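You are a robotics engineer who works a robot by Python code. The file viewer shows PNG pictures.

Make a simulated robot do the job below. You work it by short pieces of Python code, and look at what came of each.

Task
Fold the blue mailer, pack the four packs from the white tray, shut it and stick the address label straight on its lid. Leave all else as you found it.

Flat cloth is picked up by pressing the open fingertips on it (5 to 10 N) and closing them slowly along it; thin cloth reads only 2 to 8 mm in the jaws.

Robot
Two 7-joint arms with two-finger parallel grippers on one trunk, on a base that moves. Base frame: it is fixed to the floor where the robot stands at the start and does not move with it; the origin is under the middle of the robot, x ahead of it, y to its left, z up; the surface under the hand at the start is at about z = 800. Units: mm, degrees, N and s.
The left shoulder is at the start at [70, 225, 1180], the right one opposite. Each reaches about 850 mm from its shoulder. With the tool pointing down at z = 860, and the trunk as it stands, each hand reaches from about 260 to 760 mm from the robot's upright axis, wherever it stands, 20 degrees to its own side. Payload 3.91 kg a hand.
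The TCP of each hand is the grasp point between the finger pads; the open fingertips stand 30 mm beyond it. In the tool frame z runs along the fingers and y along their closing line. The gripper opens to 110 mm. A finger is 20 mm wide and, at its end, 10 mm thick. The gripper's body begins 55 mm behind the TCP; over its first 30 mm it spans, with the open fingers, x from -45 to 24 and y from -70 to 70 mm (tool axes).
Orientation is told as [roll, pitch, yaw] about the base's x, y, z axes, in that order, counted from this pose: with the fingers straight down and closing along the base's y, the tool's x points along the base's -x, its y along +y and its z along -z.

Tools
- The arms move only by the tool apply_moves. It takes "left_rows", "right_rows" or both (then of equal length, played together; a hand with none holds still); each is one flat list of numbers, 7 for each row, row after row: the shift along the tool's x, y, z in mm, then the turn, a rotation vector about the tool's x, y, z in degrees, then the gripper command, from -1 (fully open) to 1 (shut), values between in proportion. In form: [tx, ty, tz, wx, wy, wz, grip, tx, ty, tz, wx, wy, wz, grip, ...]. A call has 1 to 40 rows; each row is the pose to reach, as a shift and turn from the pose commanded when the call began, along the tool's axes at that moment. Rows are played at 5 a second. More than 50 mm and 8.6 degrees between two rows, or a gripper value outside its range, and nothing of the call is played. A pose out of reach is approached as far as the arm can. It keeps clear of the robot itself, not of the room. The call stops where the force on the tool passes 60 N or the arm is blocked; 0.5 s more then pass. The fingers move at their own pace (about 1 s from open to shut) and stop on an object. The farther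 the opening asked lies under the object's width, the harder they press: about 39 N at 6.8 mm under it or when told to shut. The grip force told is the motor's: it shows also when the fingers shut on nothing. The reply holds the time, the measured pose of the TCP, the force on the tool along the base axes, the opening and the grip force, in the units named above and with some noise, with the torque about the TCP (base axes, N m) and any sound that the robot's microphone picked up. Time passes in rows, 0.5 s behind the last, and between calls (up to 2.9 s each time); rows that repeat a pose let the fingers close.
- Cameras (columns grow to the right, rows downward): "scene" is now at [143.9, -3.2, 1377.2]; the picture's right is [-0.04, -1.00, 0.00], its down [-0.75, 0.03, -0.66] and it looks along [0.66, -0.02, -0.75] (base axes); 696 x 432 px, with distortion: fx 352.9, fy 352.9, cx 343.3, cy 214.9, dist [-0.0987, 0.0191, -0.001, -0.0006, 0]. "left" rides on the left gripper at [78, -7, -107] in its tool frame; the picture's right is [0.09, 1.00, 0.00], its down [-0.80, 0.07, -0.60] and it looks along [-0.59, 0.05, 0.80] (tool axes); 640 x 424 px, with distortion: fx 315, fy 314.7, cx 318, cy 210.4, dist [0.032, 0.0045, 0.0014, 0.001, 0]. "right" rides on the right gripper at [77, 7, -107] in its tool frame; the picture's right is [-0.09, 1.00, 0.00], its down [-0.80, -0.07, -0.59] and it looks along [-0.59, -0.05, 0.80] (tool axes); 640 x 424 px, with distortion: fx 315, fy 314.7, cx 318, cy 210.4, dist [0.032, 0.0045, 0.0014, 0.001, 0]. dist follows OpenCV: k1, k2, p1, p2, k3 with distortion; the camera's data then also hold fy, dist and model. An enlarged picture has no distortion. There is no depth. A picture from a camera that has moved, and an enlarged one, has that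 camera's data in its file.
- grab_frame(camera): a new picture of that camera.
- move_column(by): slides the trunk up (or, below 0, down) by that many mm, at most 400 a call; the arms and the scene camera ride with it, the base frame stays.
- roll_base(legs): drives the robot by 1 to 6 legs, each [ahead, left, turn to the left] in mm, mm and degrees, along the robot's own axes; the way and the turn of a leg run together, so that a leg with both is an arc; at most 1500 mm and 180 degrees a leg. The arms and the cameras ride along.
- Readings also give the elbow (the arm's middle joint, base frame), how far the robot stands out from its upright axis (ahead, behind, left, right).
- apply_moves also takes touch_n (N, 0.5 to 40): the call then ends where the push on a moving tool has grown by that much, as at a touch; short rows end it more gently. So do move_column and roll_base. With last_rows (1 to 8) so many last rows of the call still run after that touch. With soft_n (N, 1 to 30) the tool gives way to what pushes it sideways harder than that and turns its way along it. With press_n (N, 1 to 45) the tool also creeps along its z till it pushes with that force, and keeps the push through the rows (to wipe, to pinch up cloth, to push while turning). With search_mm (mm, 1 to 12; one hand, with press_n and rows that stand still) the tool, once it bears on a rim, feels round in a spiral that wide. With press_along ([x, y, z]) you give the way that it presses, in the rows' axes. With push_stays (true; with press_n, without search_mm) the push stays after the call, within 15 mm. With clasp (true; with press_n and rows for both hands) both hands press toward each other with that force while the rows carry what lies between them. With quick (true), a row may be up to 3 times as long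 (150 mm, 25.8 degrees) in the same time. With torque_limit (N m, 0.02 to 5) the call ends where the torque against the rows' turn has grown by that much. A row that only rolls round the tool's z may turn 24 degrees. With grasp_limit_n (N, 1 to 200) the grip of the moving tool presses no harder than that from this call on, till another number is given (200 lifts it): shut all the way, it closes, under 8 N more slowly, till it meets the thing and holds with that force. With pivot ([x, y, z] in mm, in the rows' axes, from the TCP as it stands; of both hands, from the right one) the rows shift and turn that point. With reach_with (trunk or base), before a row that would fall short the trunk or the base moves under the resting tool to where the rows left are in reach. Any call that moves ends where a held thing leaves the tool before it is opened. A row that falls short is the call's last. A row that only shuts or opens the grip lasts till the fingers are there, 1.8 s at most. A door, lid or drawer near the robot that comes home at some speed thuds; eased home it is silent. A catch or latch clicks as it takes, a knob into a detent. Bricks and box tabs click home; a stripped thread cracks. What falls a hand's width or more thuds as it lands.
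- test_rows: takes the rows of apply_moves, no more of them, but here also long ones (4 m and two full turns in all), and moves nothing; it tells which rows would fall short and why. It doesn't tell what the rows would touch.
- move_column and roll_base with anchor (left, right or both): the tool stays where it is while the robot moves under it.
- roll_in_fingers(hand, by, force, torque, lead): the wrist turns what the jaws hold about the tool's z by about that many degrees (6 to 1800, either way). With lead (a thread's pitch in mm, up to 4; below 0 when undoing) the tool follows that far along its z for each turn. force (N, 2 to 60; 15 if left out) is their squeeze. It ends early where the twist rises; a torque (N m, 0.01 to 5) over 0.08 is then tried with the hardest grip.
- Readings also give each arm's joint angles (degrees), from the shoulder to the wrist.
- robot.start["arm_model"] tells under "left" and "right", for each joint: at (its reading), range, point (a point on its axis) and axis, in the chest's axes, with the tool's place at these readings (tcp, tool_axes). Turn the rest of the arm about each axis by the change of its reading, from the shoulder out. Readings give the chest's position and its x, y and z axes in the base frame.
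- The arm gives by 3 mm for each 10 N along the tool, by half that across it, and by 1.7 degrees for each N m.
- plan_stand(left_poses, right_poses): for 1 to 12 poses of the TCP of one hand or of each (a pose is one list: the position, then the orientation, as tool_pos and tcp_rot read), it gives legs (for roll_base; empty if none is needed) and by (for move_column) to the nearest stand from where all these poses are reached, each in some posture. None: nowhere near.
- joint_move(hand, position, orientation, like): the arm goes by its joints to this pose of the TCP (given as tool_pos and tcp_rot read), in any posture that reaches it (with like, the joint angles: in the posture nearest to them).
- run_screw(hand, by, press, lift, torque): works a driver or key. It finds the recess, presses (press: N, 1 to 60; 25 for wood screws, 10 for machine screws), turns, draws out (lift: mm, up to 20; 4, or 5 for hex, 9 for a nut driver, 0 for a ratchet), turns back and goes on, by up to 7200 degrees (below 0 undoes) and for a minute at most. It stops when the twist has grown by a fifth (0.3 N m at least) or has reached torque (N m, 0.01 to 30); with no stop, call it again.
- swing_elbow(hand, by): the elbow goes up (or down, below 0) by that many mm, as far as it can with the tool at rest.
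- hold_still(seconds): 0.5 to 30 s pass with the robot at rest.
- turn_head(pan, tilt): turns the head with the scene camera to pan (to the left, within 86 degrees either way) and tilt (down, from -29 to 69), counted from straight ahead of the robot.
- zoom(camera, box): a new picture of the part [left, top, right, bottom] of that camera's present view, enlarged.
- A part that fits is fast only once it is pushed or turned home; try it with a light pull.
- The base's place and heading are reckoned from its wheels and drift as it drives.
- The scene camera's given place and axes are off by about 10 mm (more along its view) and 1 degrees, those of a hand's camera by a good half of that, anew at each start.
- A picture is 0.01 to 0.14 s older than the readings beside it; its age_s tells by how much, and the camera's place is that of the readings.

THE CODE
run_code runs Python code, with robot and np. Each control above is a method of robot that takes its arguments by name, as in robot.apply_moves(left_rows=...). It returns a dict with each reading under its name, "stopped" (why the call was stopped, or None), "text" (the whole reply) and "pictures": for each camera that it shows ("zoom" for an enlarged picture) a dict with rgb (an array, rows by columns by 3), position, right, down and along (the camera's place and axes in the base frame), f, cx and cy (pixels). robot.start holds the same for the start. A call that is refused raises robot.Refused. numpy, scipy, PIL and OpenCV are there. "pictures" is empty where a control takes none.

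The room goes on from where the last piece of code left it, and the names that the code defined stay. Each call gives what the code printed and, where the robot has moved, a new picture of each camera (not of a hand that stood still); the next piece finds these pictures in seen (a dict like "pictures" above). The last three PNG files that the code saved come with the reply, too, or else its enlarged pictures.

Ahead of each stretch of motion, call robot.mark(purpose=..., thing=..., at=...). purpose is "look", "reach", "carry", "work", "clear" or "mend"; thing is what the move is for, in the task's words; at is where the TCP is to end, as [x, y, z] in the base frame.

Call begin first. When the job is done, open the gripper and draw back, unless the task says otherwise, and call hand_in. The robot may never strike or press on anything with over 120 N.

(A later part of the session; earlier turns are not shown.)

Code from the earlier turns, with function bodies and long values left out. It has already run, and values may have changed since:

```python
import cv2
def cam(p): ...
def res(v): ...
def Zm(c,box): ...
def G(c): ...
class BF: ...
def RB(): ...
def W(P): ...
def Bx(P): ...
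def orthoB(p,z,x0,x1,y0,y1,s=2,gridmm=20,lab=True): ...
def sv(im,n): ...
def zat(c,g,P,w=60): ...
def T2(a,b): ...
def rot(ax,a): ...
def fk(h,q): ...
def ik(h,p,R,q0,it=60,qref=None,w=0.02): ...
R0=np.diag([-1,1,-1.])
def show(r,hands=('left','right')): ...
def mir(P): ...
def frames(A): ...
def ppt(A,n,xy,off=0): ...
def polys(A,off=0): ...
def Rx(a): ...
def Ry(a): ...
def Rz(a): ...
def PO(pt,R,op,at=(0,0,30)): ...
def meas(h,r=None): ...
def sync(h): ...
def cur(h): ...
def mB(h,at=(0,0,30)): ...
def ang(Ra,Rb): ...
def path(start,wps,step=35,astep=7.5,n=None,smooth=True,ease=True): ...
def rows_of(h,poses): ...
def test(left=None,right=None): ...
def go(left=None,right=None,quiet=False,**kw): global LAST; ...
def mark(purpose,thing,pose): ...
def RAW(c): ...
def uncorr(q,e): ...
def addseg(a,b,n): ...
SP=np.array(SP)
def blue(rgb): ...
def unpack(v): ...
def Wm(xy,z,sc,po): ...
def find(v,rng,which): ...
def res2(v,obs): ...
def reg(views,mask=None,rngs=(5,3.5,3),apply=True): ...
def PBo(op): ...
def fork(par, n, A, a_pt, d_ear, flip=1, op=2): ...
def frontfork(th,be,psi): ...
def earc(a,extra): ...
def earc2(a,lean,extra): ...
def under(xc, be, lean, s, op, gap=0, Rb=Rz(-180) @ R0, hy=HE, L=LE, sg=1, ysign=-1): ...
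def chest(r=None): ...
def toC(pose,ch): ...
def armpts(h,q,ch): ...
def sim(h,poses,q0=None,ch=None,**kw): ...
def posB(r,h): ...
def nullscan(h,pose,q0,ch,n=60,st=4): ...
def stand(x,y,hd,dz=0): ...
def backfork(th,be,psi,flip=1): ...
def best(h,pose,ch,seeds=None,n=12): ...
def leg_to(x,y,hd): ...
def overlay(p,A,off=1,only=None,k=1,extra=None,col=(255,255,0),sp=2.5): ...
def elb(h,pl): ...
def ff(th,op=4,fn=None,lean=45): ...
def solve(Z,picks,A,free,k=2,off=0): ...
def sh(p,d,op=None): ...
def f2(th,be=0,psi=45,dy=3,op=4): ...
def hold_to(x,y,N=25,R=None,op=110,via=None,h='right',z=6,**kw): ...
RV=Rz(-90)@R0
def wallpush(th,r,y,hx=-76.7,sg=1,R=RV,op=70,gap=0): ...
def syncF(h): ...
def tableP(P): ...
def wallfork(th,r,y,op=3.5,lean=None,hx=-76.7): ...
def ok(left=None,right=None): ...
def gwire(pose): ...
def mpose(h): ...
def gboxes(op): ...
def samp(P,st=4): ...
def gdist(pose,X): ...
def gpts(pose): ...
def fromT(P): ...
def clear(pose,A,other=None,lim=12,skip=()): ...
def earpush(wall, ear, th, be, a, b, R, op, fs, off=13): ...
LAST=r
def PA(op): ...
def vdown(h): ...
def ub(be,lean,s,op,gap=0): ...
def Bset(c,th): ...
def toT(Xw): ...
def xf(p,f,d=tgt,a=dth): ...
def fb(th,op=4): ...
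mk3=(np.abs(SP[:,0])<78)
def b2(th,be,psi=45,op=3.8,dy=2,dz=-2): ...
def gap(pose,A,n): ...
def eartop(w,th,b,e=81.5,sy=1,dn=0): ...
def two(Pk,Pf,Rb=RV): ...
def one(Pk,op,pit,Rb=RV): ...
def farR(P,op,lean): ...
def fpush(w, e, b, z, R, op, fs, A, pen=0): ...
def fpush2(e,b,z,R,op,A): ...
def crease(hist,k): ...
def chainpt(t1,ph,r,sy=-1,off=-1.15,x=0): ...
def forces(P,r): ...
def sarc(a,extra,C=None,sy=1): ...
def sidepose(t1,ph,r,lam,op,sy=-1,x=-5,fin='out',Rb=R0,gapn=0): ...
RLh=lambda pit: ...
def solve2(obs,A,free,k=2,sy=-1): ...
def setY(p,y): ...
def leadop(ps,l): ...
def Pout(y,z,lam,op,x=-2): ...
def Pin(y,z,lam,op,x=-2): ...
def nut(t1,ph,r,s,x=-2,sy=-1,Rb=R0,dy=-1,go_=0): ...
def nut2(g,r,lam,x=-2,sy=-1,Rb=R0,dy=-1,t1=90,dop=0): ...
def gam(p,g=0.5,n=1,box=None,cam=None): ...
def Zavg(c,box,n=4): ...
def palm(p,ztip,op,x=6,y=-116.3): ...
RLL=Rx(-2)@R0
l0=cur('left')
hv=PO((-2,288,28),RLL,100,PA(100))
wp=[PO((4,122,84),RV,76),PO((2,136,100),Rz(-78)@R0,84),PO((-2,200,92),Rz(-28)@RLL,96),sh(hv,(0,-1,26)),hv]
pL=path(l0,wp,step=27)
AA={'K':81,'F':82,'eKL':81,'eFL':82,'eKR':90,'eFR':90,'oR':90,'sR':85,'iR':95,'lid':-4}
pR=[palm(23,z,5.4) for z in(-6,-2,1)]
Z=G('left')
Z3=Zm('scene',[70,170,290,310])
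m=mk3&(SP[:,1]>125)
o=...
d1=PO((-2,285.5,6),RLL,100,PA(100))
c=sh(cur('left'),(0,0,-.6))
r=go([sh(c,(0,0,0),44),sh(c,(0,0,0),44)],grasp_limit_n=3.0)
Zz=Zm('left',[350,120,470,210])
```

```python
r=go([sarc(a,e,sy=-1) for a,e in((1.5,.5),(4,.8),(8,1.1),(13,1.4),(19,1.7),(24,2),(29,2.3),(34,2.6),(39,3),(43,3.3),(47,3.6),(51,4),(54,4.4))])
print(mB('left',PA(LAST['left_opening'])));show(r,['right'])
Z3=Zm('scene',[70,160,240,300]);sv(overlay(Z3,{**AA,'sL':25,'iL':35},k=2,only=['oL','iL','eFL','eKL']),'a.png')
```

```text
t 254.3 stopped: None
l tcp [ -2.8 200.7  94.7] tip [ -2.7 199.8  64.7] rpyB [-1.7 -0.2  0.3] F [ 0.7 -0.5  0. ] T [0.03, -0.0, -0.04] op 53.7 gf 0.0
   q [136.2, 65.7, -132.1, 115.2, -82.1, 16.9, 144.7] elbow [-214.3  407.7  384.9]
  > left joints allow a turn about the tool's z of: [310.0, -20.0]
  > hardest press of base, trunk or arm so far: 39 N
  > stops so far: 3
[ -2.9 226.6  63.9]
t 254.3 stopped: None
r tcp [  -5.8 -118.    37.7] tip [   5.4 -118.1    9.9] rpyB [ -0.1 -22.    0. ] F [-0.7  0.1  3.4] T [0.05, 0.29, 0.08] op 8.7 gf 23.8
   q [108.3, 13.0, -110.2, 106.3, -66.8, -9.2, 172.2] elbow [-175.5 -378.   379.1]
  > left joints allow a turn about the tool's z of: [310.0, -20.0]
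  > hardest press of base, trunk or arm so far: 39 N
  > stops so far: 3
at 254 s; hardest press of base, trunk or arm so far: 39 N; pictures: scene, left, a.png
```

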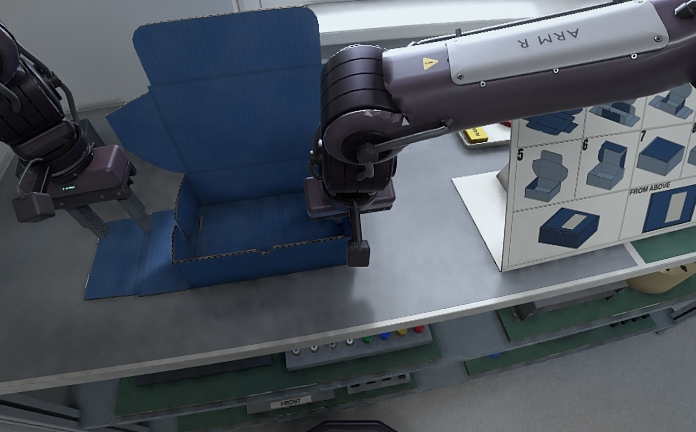

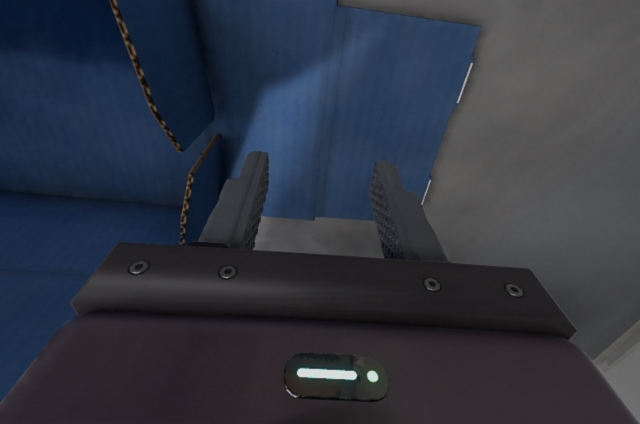

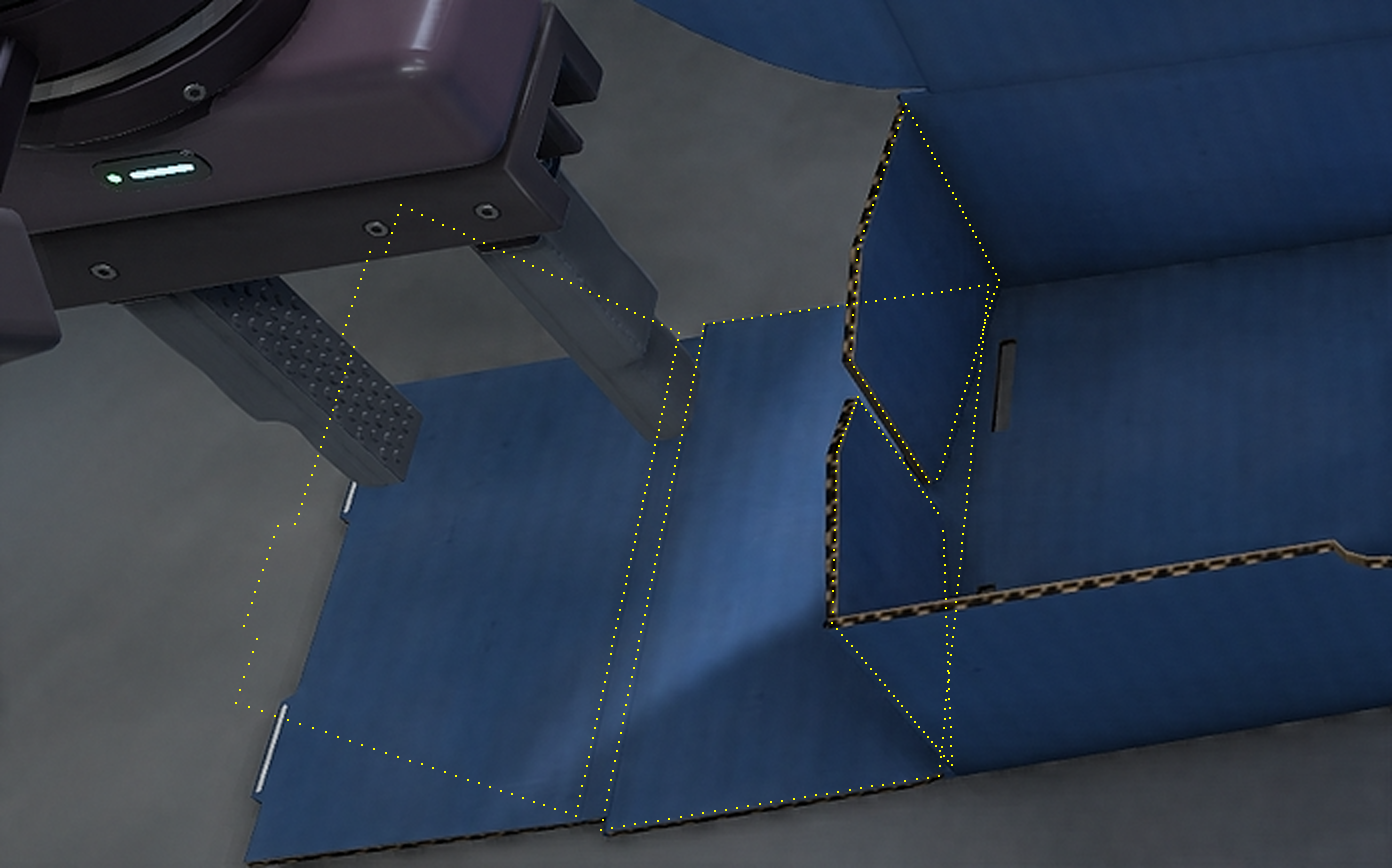

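```python
sync('left');RLL=Rx(-3)@R0
d1=PO((-2,286,5),RLL,100,PA(100))
mark("mend","left side wall of the blue mailer",d1)
r=go(path(cur('left'),[PO((-2,283,40),RLL,100,PA(100)),sh(d1,(0,.5,10)),d1],step=22),grasp_limit_n=200)
r=go([sh(d1,(0,0,-z)) for z in(2,3.5,5,6.2,7.4,8.6,9.8)],touch_n=2.5)
print(mB('left',PA(100)))
Zz=Zm('left',[350,120,470,210]);sv(overlay(gam(Zz),AA,k=2,only=['oL','iL']),'a.png')
sync('left');c=sh(cur('left'),(0,0,-.8))
r=go([sh(c,(0,0,0),44),sh(c,(0,0,0),44)],grasp_limit_n=3.5)
print(mB('left',PA(LAST['left_opening'])))
C_S=cur('left')
Zz=Zm('left',[350,120,470,210]);sv(overlay(gam(Zz),AA,k=2,only=['oL','iL']),'b.png')
Z3=Zavg('scene',[60,240,120,300]);sv(cv2.resize(gam(Z3)['rgb'],None,fx=1.5,fy=1.5),'c.png')
```

```text
t 255.7 stopped: None
l tcp [ -2.  234.9  36. ] tip [ -2.1 233.3   6. ] rpyB [-3.   0.2 -0.3] F [0.8 0.6 0.5] T [0.0, -0.01, 0.01] op 100.0 gf 0.0
   q [132.0, 71.6, -137.6, 112.2, -76.7, 10.7, 136.6] elbow [-228.8  421.2  352.6]
  > left joints allow a turn about the tool's z of: [310.0, -30.0]
  > hardest press of base, trunk or arm so far: 39 N
  > stops so far: 3
t 257.0 stopped: stopped in row 4 (left hand): the force on the tool changed by as much as was asked; the commanded pose now lies on the row's line, as far along as the tool got
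l tcp [ -1.2 235.6  32.8] tip [ -1.3 234.1   2.8] rpyB [-3.   0.2 -0.2] F [ 0.2 -0.6  0.5] T [0.04, -0.04, 0.01] op 100.1 gf 0.4
   q [127.6, 72.7, -133.0, 111.9, -77.8, 9.2, 136.2] elbow [-225.2  423.2  348.7]
  > left joints allow a turn about the tool's z of: [310.0, -30.0]
  > hardest press of base, trunk or arm so far: 39 N
  > stops so far: 3
  > stopped in row 4 (left hand): the force on the tool changed by as much as was asked; the commanded pose now lies on the row's line, as far along as the tool got
[ -1.2 284.    0.2]
t 262.4 stopped: None
l tcp [ -1.7 238.4  30.8] tip [ -1.8 237.    0.8] rpyB [-2.6  0.2  0.1] F [0.5 6.2 0.3] T [0.24, -0.05, 0.03] op 84.1 gf 3.7
   q [127.5, 73.0, -133.0, 112.0, -78.1, 8.7, 136.1] elbow [-228.1  423.3  344.3]
  > left joints allow a turn about the tool's z of: [310.0, -30.0]
  > hardest press of base, trunk or arm so far: 39 N
  > stops so far: 3
[ -1.9 279.   -1.1]
at 264 s; hardest press of base, trunk or arm so far: 39 N; pictures: scene, left, a.png, b.png, c.png
```

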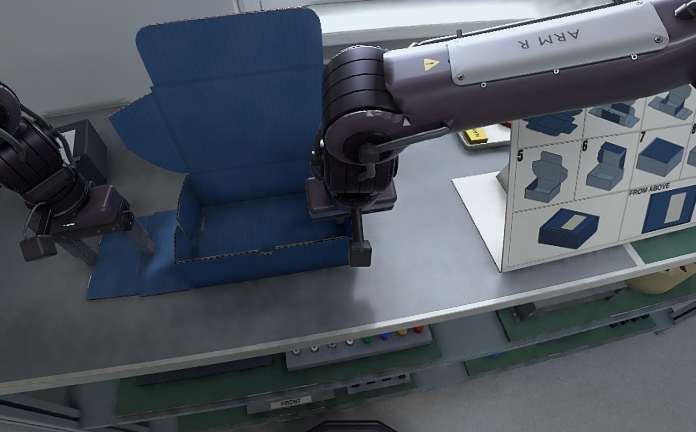

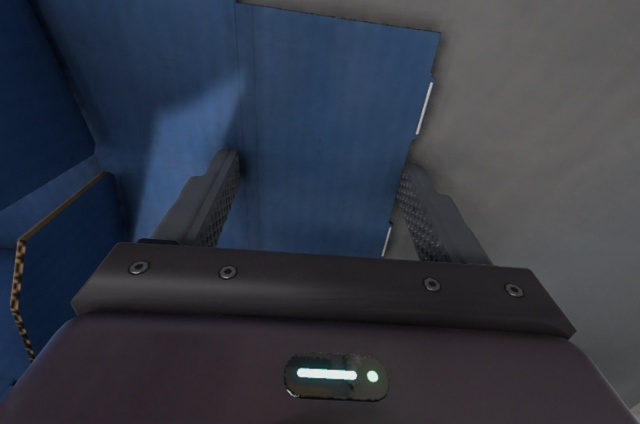

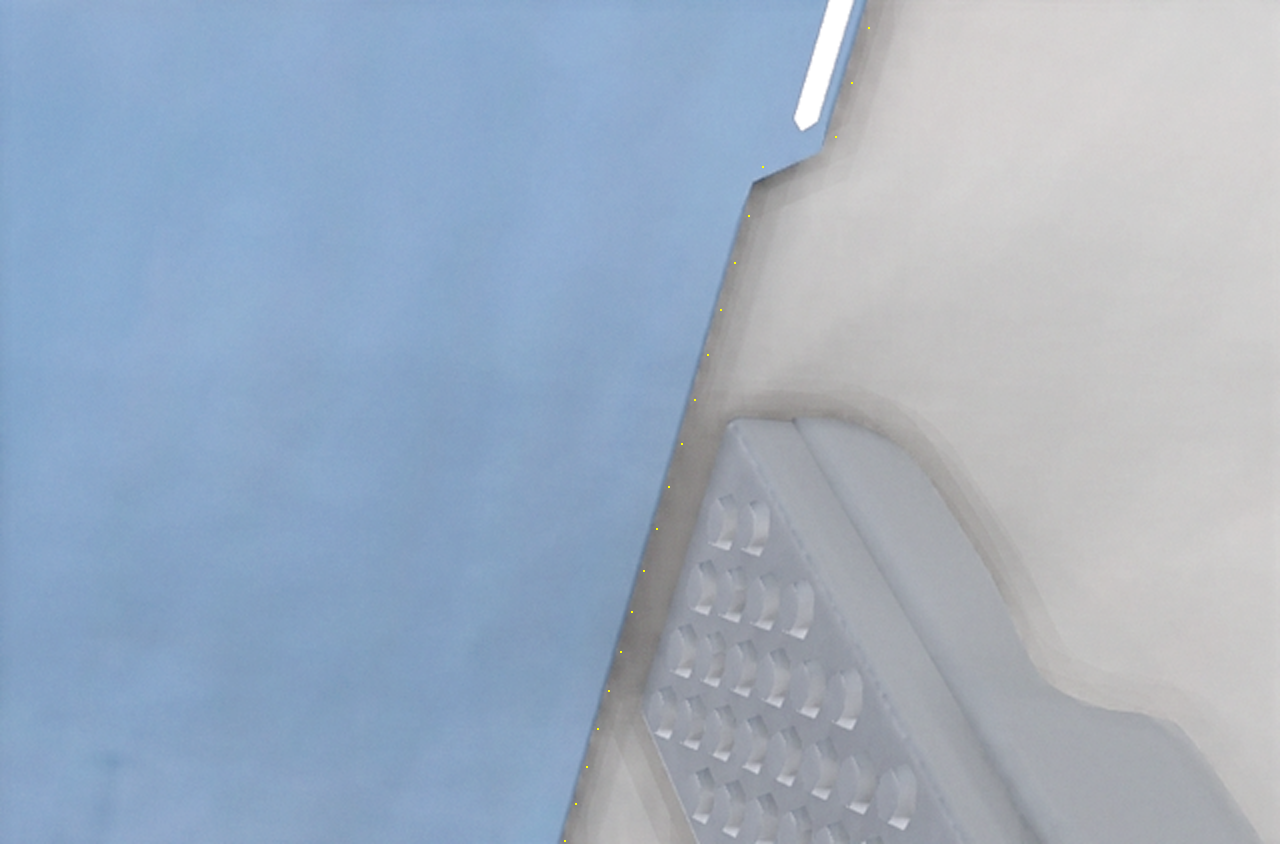

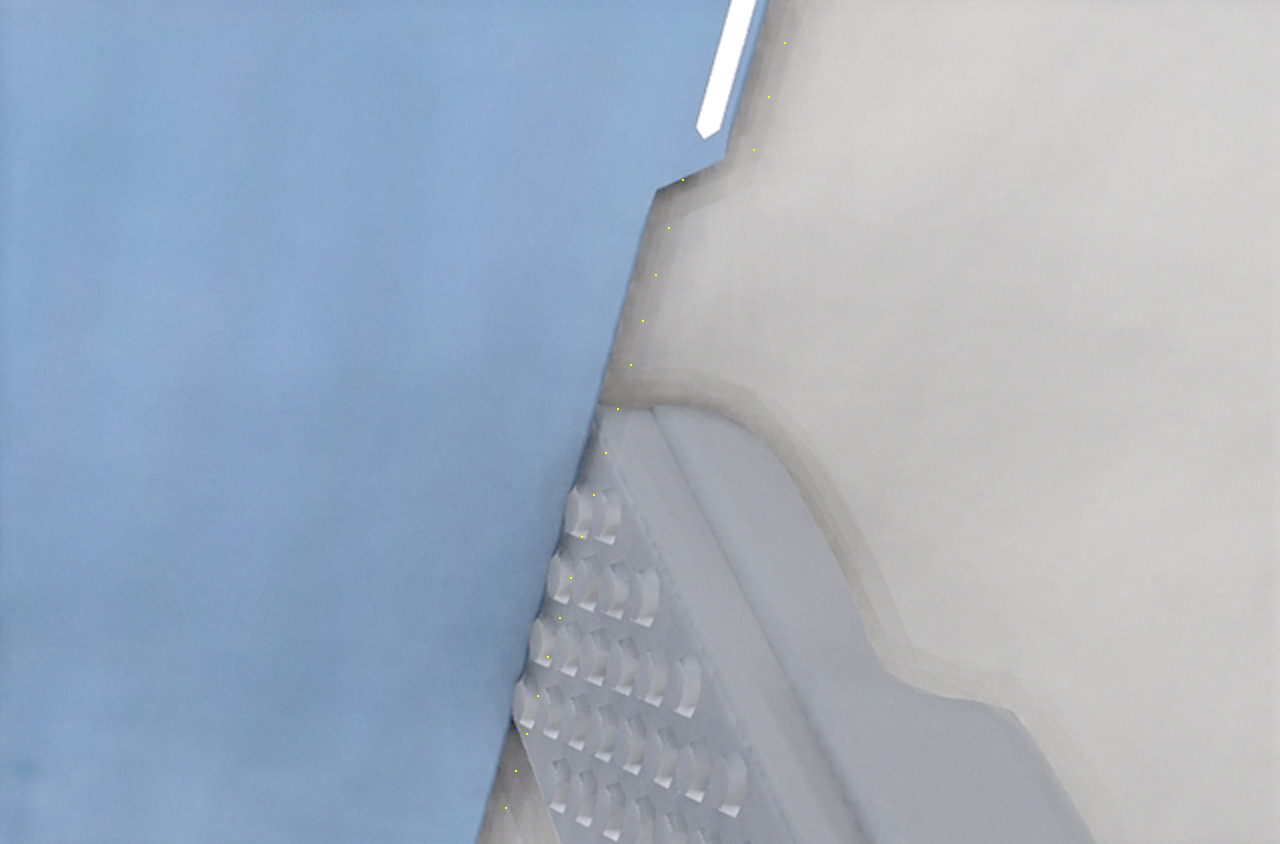

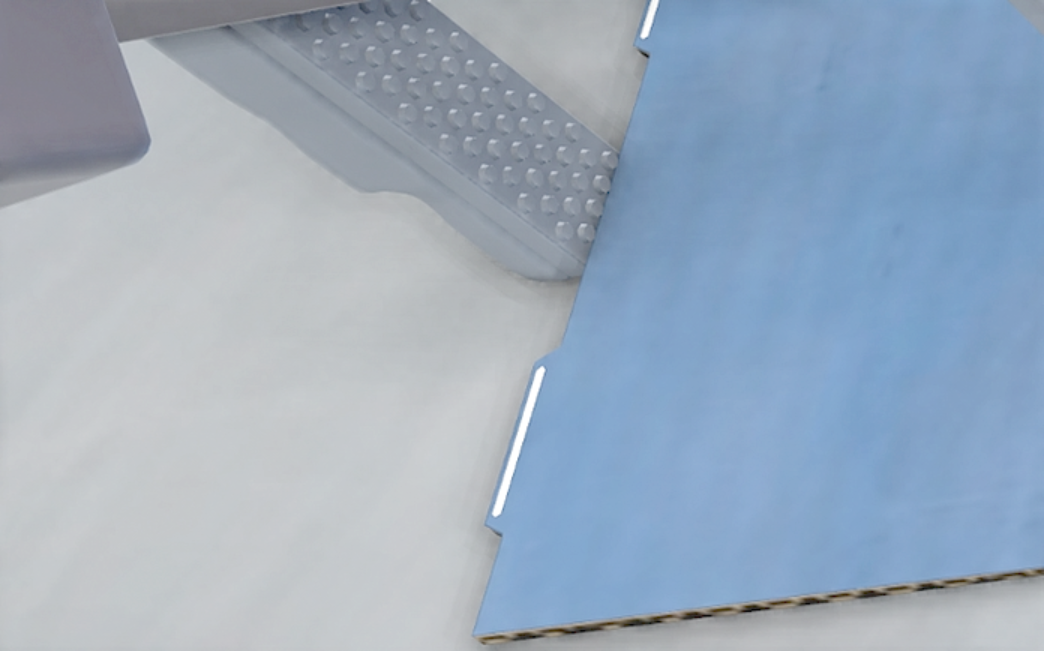

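```python
r=go([sarc(a,e,sy=-1) for a,e in((1.2,1),(3,1.6),(6,2.1),(9.5,2.5),(13,2.8))])
print(mB('left',PA(LAST['left_opening'])));show(r,['right'])
Zz=Zm('left',[350,120,470,210]);sv(overlay(gam(Zz),{**AA,'sL':3,'iL':10},k=2,only=['oL','iL']),'b.png')
Z3=Zm('scene',[60,210,200,310]);sv(overlay(gam(Z3),{**AA,'sL':3,'iL':10},k=2,only=['oL','iL']),'c.png')
```

```text
t 266.9 stopped: None
l tcp [ -1.5 235.9  48.8] tip [ -1.6 234.5  18.8] rpyB [-2.6  0.3  0.1] F [0.5 7.9 2. ] T [0.31, 0.01, 0.0] op 84.2 gf 4.1
   q [129.0, 72.8, -131.4, 112.3, -80.7, 10.3, 136.6] elbow [-227.3  425.4  348.2]
  > left joints allow a turn about the tool's z of: [310.0, -30.0]
  > hardest press of base, trunk or arm so far: 39 N
  > stops so far: 3
[ -1.7 276.6  16.9]
t 266.9 stopped: None
r tcp [  -5.6 -120.1   36.7] tip [   5.5 -120.3    8.8] rpyB [ -0.5 -21.8   0.1] F [-0.4 -7.   1.4] T [0.0, 0.02, 0.1] op 8.7 gf 23.6
   q [108.3, 13.2, -110.4, 106.3, -66.9, -9.2, 171.9] elbow [-175.  -381.4  381.5]
  > left joints allow a turn about the tool's z of: [310.0, -30.0]
  > hardest press of base, trunk or arm so far: 39 N
  > stops so far: 3
at 268 s; hardest press of base, trunk or arm so far: 39 N; pictures: scene, left, b.png, c.png
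```

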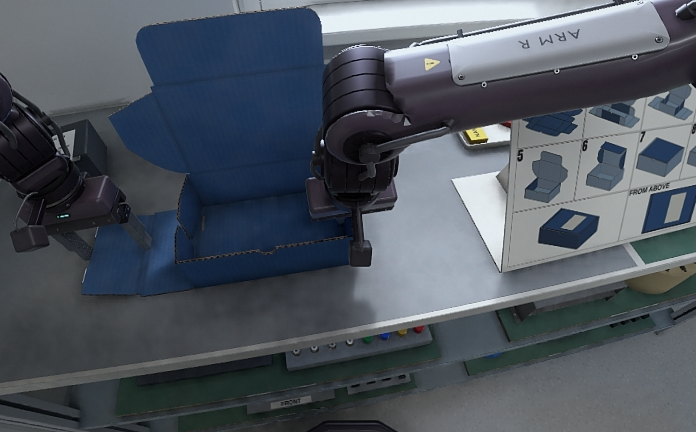

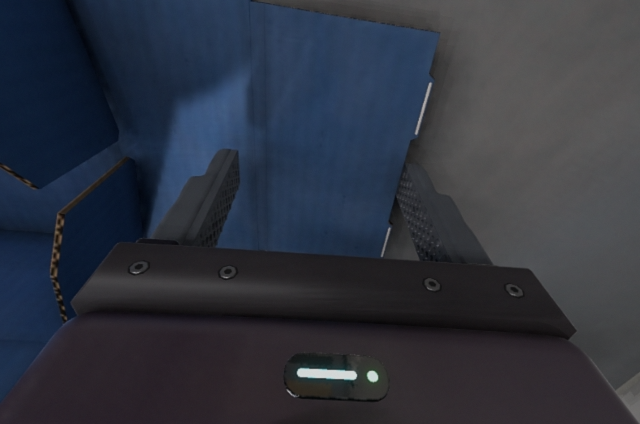

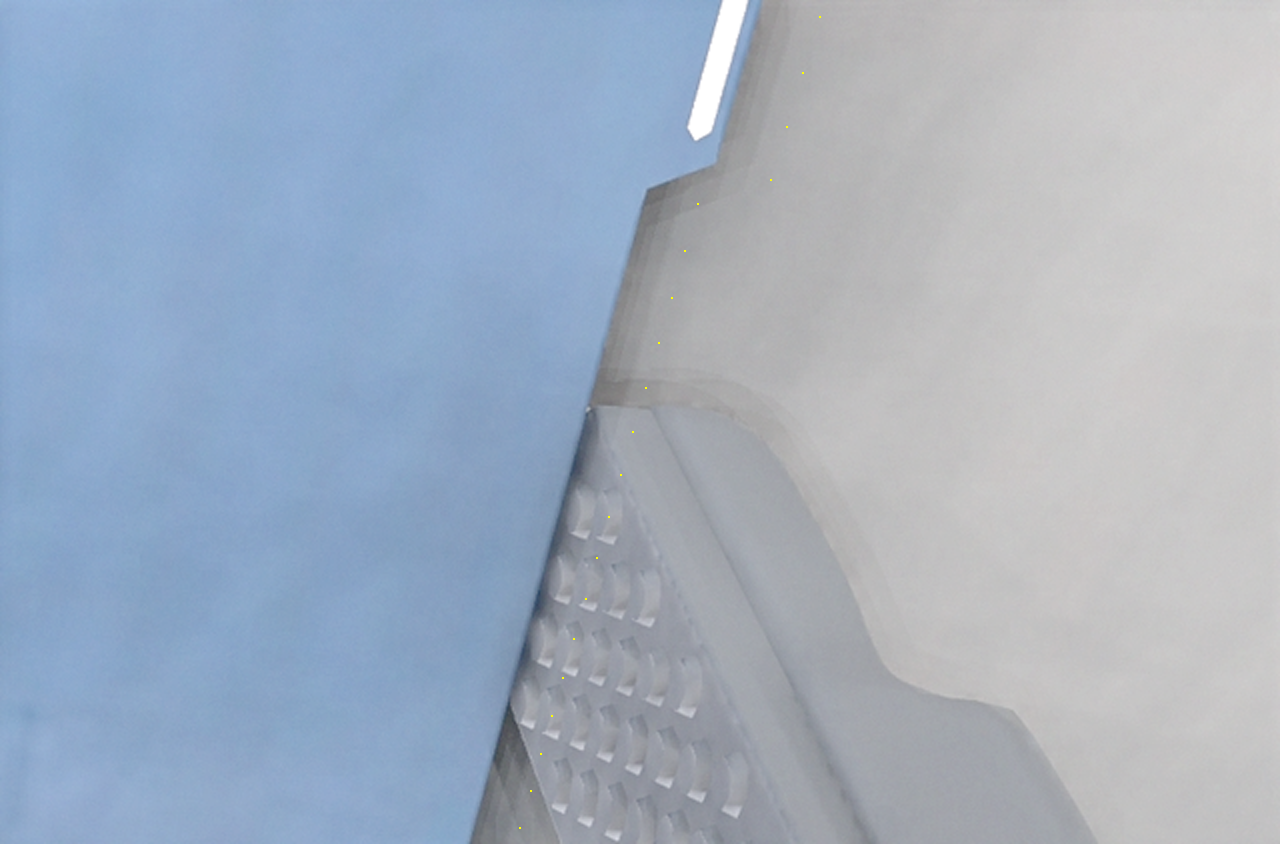

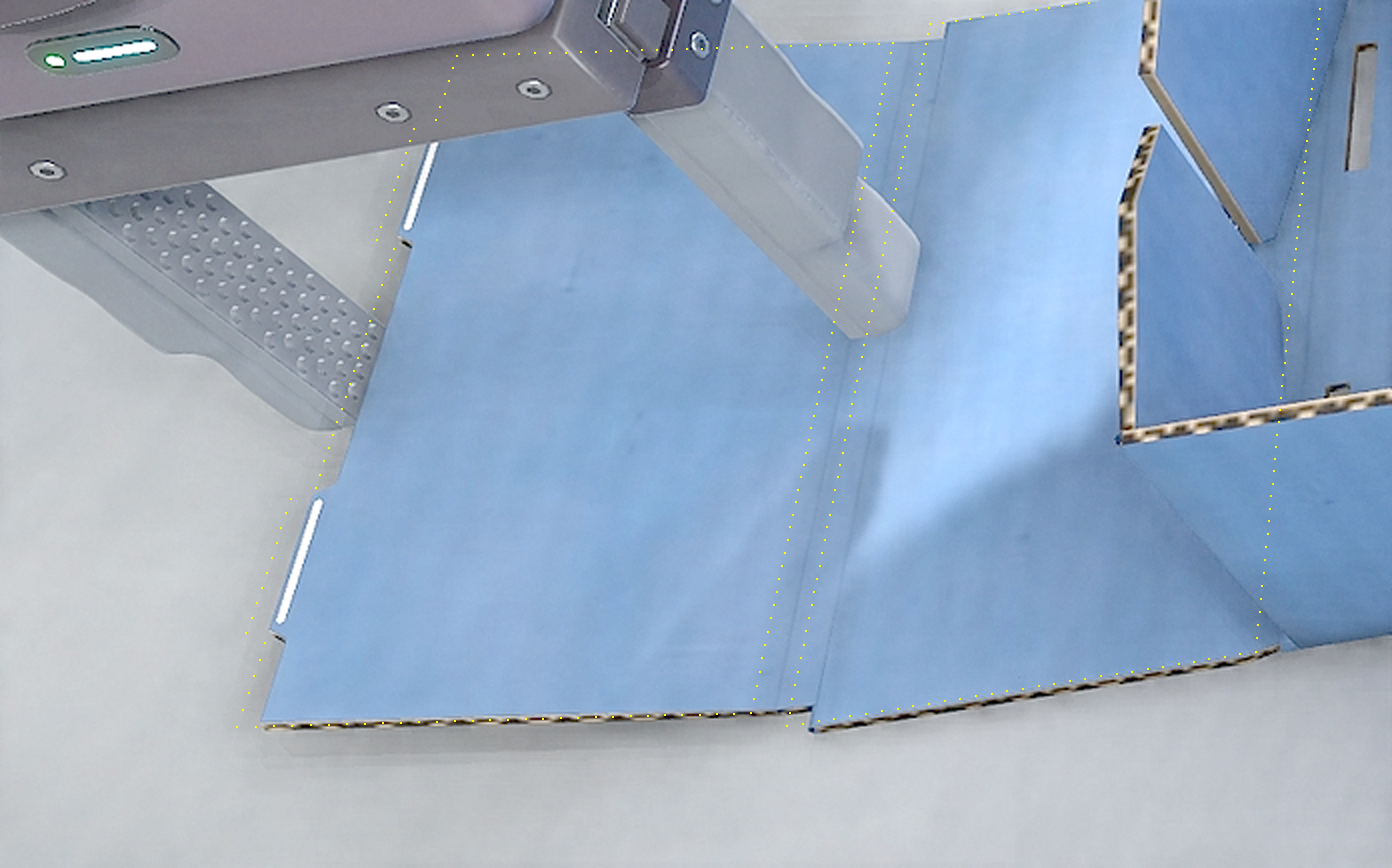

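```python
r=go([sarc(a,e,sy=-1) for a,e in((17,3.2),(21,3.6),(25,4),(29,4.3),(33,4.6),(37,4.9),(41,5.2),(44.5,5.5),(48,5.8),(51,6.1),(53.5,6.4))])
print(mB('left',PA(LAST['left_opening'])));show(r,['right'])
Z3=Zm('scene',[60,170,220,310]);sv(overlay(gam(Z3),{**AA,'sL':25,'iL':40},k=2,only=['oL','iL']),'c.png')
```

```text
t 273.3 stopped: None
l tcp [ -1.3 200.4  94.9] tip [ -1.5 198.9  64.9] rpyB [-2.8  0.4 -0.1] F [-0.6  2.1  1.4] T [0.06, -0.0, 0.02] op 76.9 gf 0.9
   q [133.5, 66.9, -128.5, 114.2, -83.5, 17.0, 143.0] elbow [-214.4  409.6  373.9]
  > left joints allow a turn about the tool's z of: [310.0, -30.0]
  > hardest press of base, trunk or arm so far: 39 N
  > stops so far: 3
[ -1.5 237.3  63.1]
t 273.3 stopped: None
r tcp [  -5.7 -118.6   36.6] tip [   5.5 -118.6    8.7] rpyB [  0.  -21.8   0. ] F [ 0.2 -3.6 -0.5] T [0.01, 0.06, -0.02] op 8.7 gf 24.4
   q [108.4, 13.0, -110.1, 106.2, -67.0, -9.0, 172.2] elbow [-175.4 -379.   381.2]
  > left joints allow a turn about the tool's z of: [310.0, -30.0]
  > hardest press of base, trunk or arm so far: 39 N
  > stops so far: 3
at 273 s; hardest press of base, trunk or arm so far: 39 N; pictures: scene, left, c.png
```

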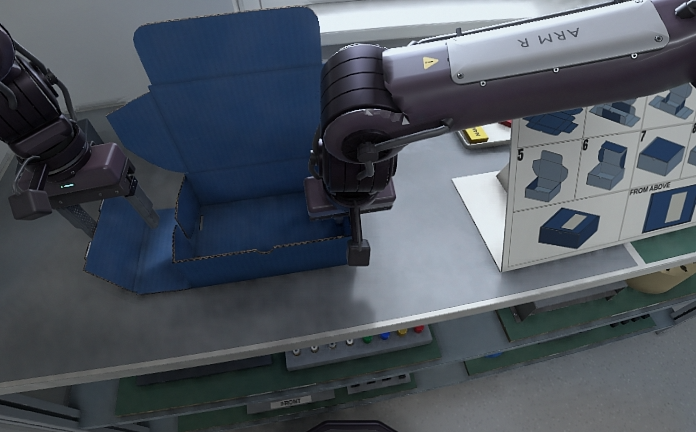

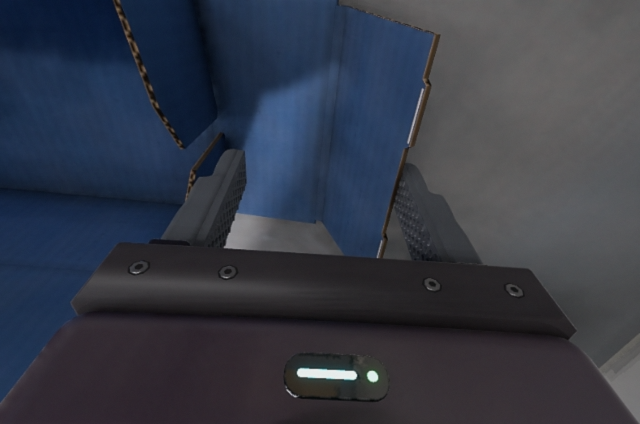

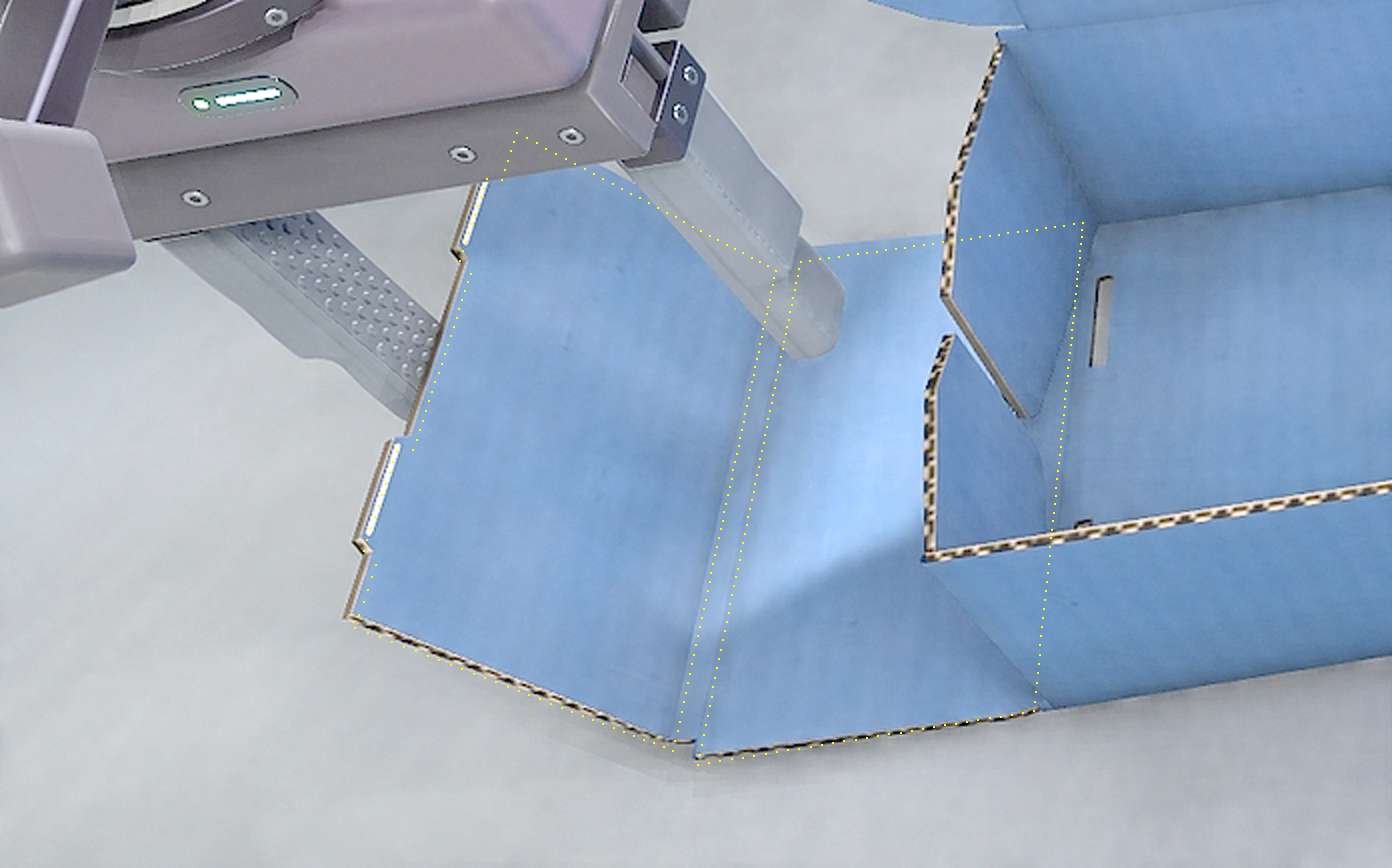

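```python
sync('left')
qa=[sidepose(t,p,38,l,52,sy=1,x=-2) for t,p,l in [(8,77,5),(17,69,8),(27,62,11),(37,57,14),(45,56,16)]]
q0=[PO((-2,222,58),RLL,52,PA(52)),PO((-2,218,51),RLL,52,PA(52)),PO((-2,214,44),RLL,52,PA(52)),PO((-2,212,42),Rx(-4)@R0,52,PA(52))]
for p in q0+qa: print(p[0].round(0),end=' ')
ok(q0+qa)
mark("work","left side wall of the blue mailer",qa[-1])
r=go(q0+qa,grasp_limit_n=200);show(r,['right'])
A2={**AA,'oL':45,'sL':28,'iL':28}
Z3=Zm('scene',[80,140,250,300]);sv(overlay(gam(Z3),A2,k=2,only=['oL','iL','eFL','eKL']),'c.png')
Z=G('left');sv(overlay(gam(Z),A2,k=2,only=['oL','iL','eFL','eKL']),'b.png')
```

```text
[ -2. 198.  89.] [ -2. 194.  82.] [ -2. 190.  75.] [ -2. 188.  74.] [ -2. 184.  87.] [ -2. 182. 100.] [ -2. 176. 115.] [ -2. 166. 128.] [ -2. 155. 136.] t 277.6 stopped: None
l tcp [ -2.8 156.8 135.5] tip [ -2.6 148.3 106.7] rpyB [-16.5  -0.3   0.2] F [-0.2  1.4 -0.4] T [0.07, -0.03, 0.0] op 52.0 gf 0.7
   q [134.4, 70.8, -122.6, 115.5, -79.1, 25.9, 145.6] elbow [-227.7  420.9  372.6]
  > left joints allow a turn about the tool's z of: [320.0, -20.0]
  > hardest press of base, trunk or arm so far: 39 N
  > stops so far: 3
t 277.6 stopped: None
r tcp [  -5.8 -118.1   36.5] tip [   5.3 -118.2    8.6] rpyB [ -0.1 -21.8   0.1] F [ 0.2 -1.6  0.3] T [0.03, 0.08, 0.05] op 8.7 gf 23.8
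   q [108.0, 13.0, -110.4, 106.2, -66.6, -9.4, 172.0] elbow [-171.9 -378.2  380.5]
  > left joints allow a turn about the tool's z of: [320.0, -20.0]
  > hardest press of base, trunk or arm so far: 39 N
  > stops so far: 3
at 278 s; hardest press of base, trunk or arm so far: 39 N; pictures: scene, left, c.png, b.png
```

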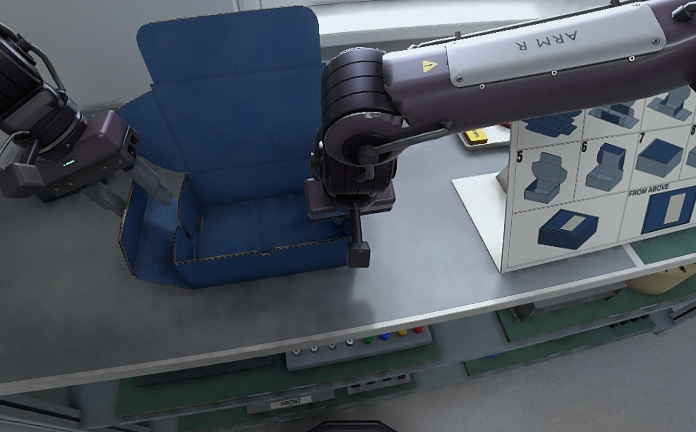

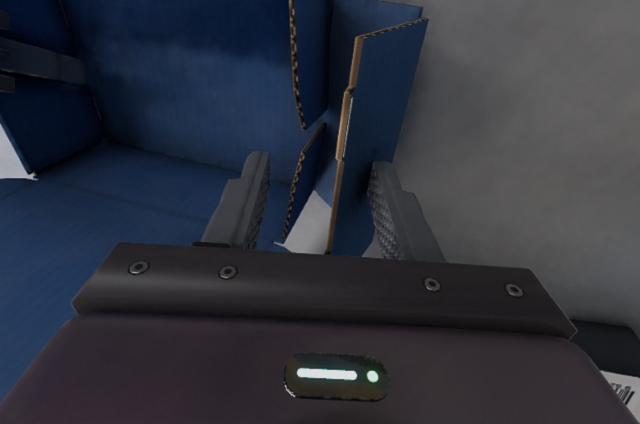

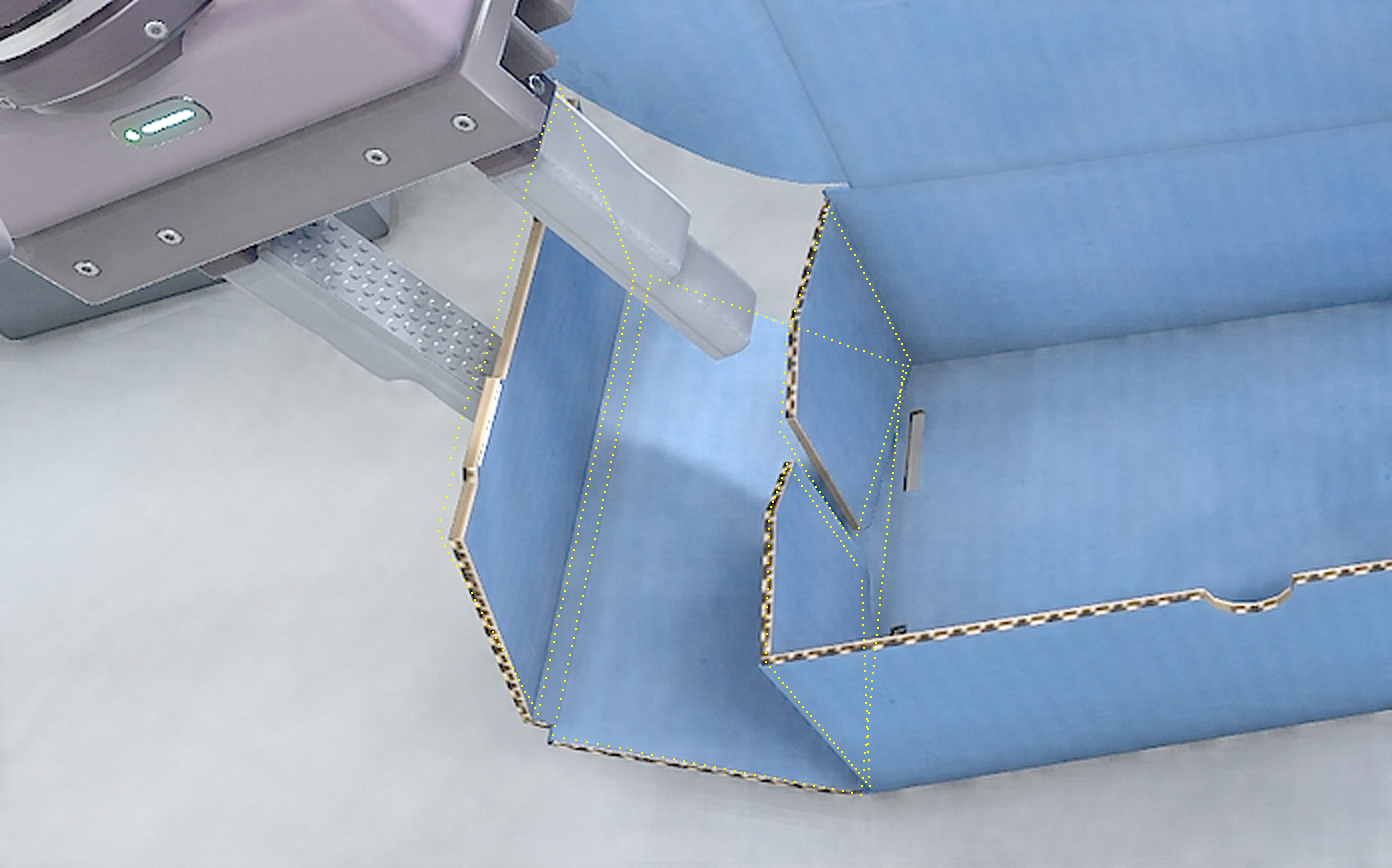

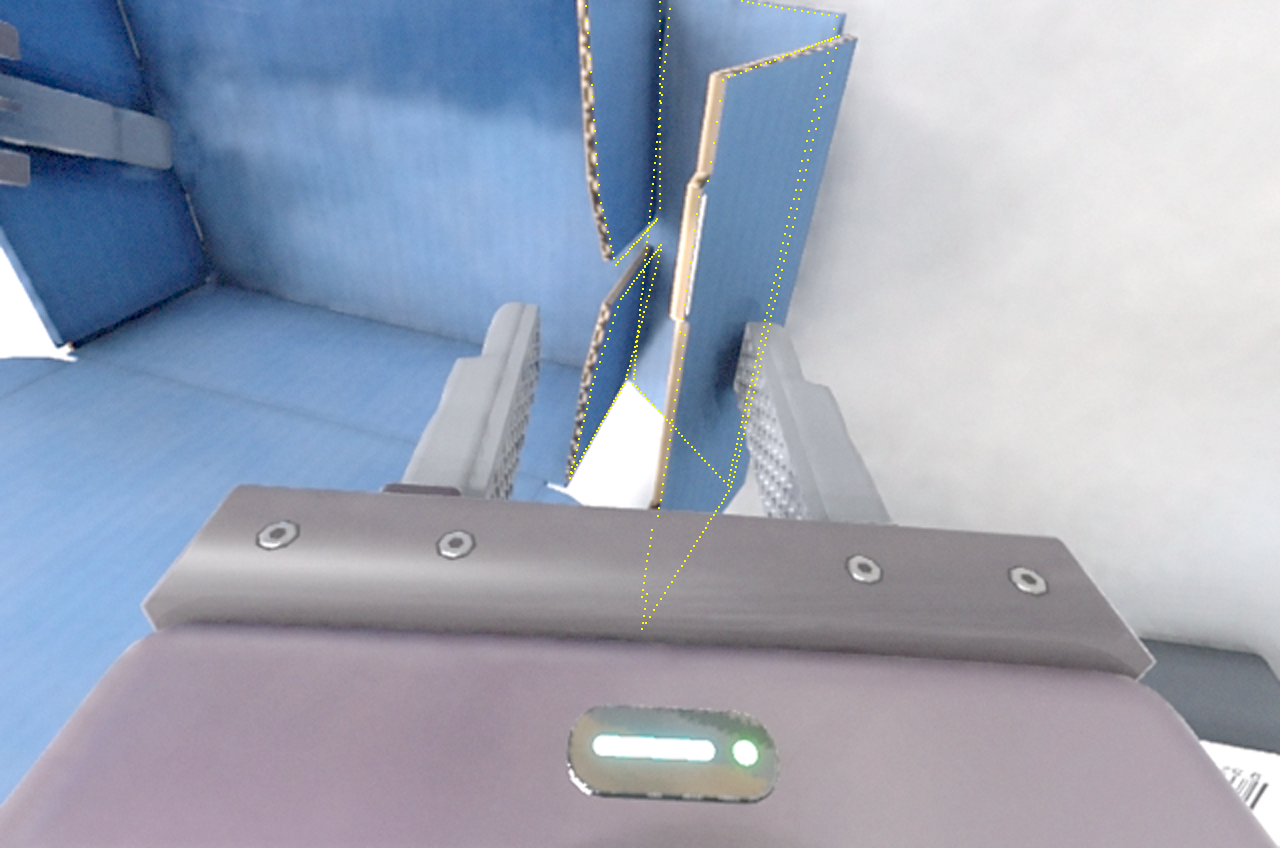

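```python
A2['ph']=60
o=solve2([(Z3,[('oL',(-77.4,198.8),(552,741)),('iL',(-73.9,205.4),(530,719)),('iL',(-70.9,281.1),(457,541)),('base',(-76.7,119),(866,790)),('F',(-154.3,117.4),(764,661)),('K',(153.3,117.4),(828,190))]),
 (Z,[('iL',(-70.9,281.1),(717,75)),('iL',(-25.8,281.1),(682,320)),('iL',(-73.9,205.4),(853,38)),('base',(76,119),(630,381))])],A2,['tilt','oL','ph','F','K','dx','dy'],sy=1)
print(mB('left',PA(52)),cur('left')[0],mpose('left')[0],LAST['time'])
for r_ in(36,40,44):print(r_,chainpt(o['oL'],o['ph'],r_,1))
stB=[(51,58,18),(58,59,21),(65,61,23),(71,65,25),(76,70,27),(80,75,29),(82,79,30)]
qb=[sidepose(t,p,40,l,52,sy=1,x=-2) for t,p,l in stB]
for p,(t,ph,l) in zip(qb,stB): print(p[0].round(0),clear(p,{**AA,'oL':t,'sL':ph/2,'iL':ph/2},other=mpose('right'),lim=8))
elb('left',qb);ok(qb)
```

```text
{'tilt': 0.0, 'oL': 40.9, 'ph': 64.0, 'F': 88.1, 'K': 86.3, 'dx': 0.3, 'dy': -1.5} res [-3.  3.  1.  2.  1. -1.  3.  0. -3. -0.  0.  0.  0.  1. -1.  3. -1. -1. -2. -1.]
[ -2.7 173.2  99.4] [ -2.  154.9 136.3] [ -2.8 156.8 135.5] 277.6
36 [  0.  173.4  93.8]
40 [  0.  172.4  97.6]
44 [  0.  171.4 101.5]
[ -2. 143. 143.] iL/f+:0
[ -2. 132. 148.] iL/f+:0
[ -2. 118. 149.] iL/f+:0
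[ -2. 105. 148.] iL/f+:0
[ -2.  95. 145.] iL/f+:0
[ -2.  87. 141.] iL/f+:-1
[ -2.  83. 137.] iL/f+:-2
left err 0.1 0.0 elbow min [-222.   416.5  361.3] max [-216.4  418.5  373. ] 
  qmin [ 127.7   69.1 -121.8  114.8  -77.2   27.6  147.2] qmax [ 133.7   69.9 -119.5  117.5  -62.3   29.8  154.9]
at 278 s; hardest press of base, trunk or arm so far: 39 N; pictures: scene
```

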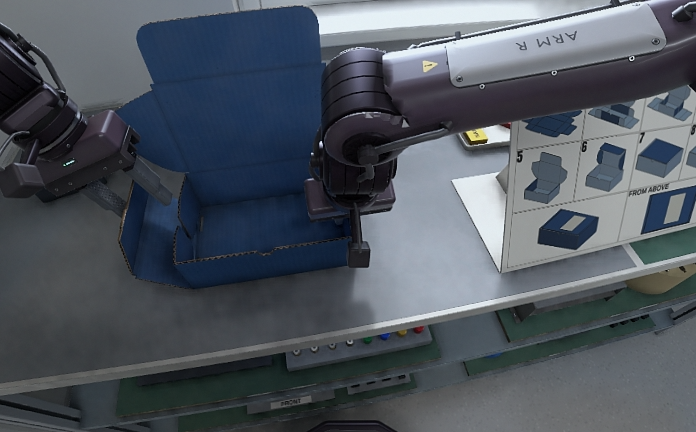

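```python
qb=[sidepose(t,p,41.5,l,52,sy=1,x=-2) for t,p,l in stB]
qb=[sh(p,(0,-1,0)) for p in qb]
r=go(qb);show(r,['right'])
A2.update({'oL':81,'sL':40,'iL':40,'K':86.5,'F':88})
Z3=Zm('scene',[110,130,280,295]);sv(overlay(gam(Z3),A2,k=2,only=['oL','iL','F','K']),'c.png')
Z=G('left');sv(overlay(gam(Z),A2,k=2,only=['oL','iL']),'b.png');print(mB('left',PA(52)))
```

```text
t 279.3 stopped: None
l tcp [ -2.5  79.7 141.8] tip [ -2.3  64.5 115.9] rpyB [-30.3  -0.5   0. ] F [ 0.9 -0.   3.4] T [0.03, 0.01, 0.0] op 51.5 gf 0.1
   q [126.6, 70.8, -116.8, 118.3, -63.4, 28.7, 155.2] elbow [-218.4  416.8  355.9]
  > left joints allow a turn about the tool's z of: [330.0, -10.0]
  > hardest press of base, trunk or arm so far: 39 N
  > stops so far: 3
t 279.3 stopped: None
r tcp [  -6.6 -118.2   36.2] tip [   4.5 -118.1    8.3] rpyB [  0.1 -21.7   0.1] F [-0.4 -1.5 -0.7] T [0.02, 0.14, -0.04] op 8.7 gf 24.3
   q [108.0, 12.9, -110.4, 106.0, -66.6, -9.3, 172.1] elbow [-171.9 -378.2  380.5]
  > left joints allow a turn about the tool's z of: [330.0, -10.0]
  > hardest press of base, trunk or arm so far: 39 N
  > stops so far: 3
[ -2.2  87.  102.8]
at 279 s; hardest press of base, trunk or arm so far: 39 N; pictures: scene, left, c.png, b.png
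```

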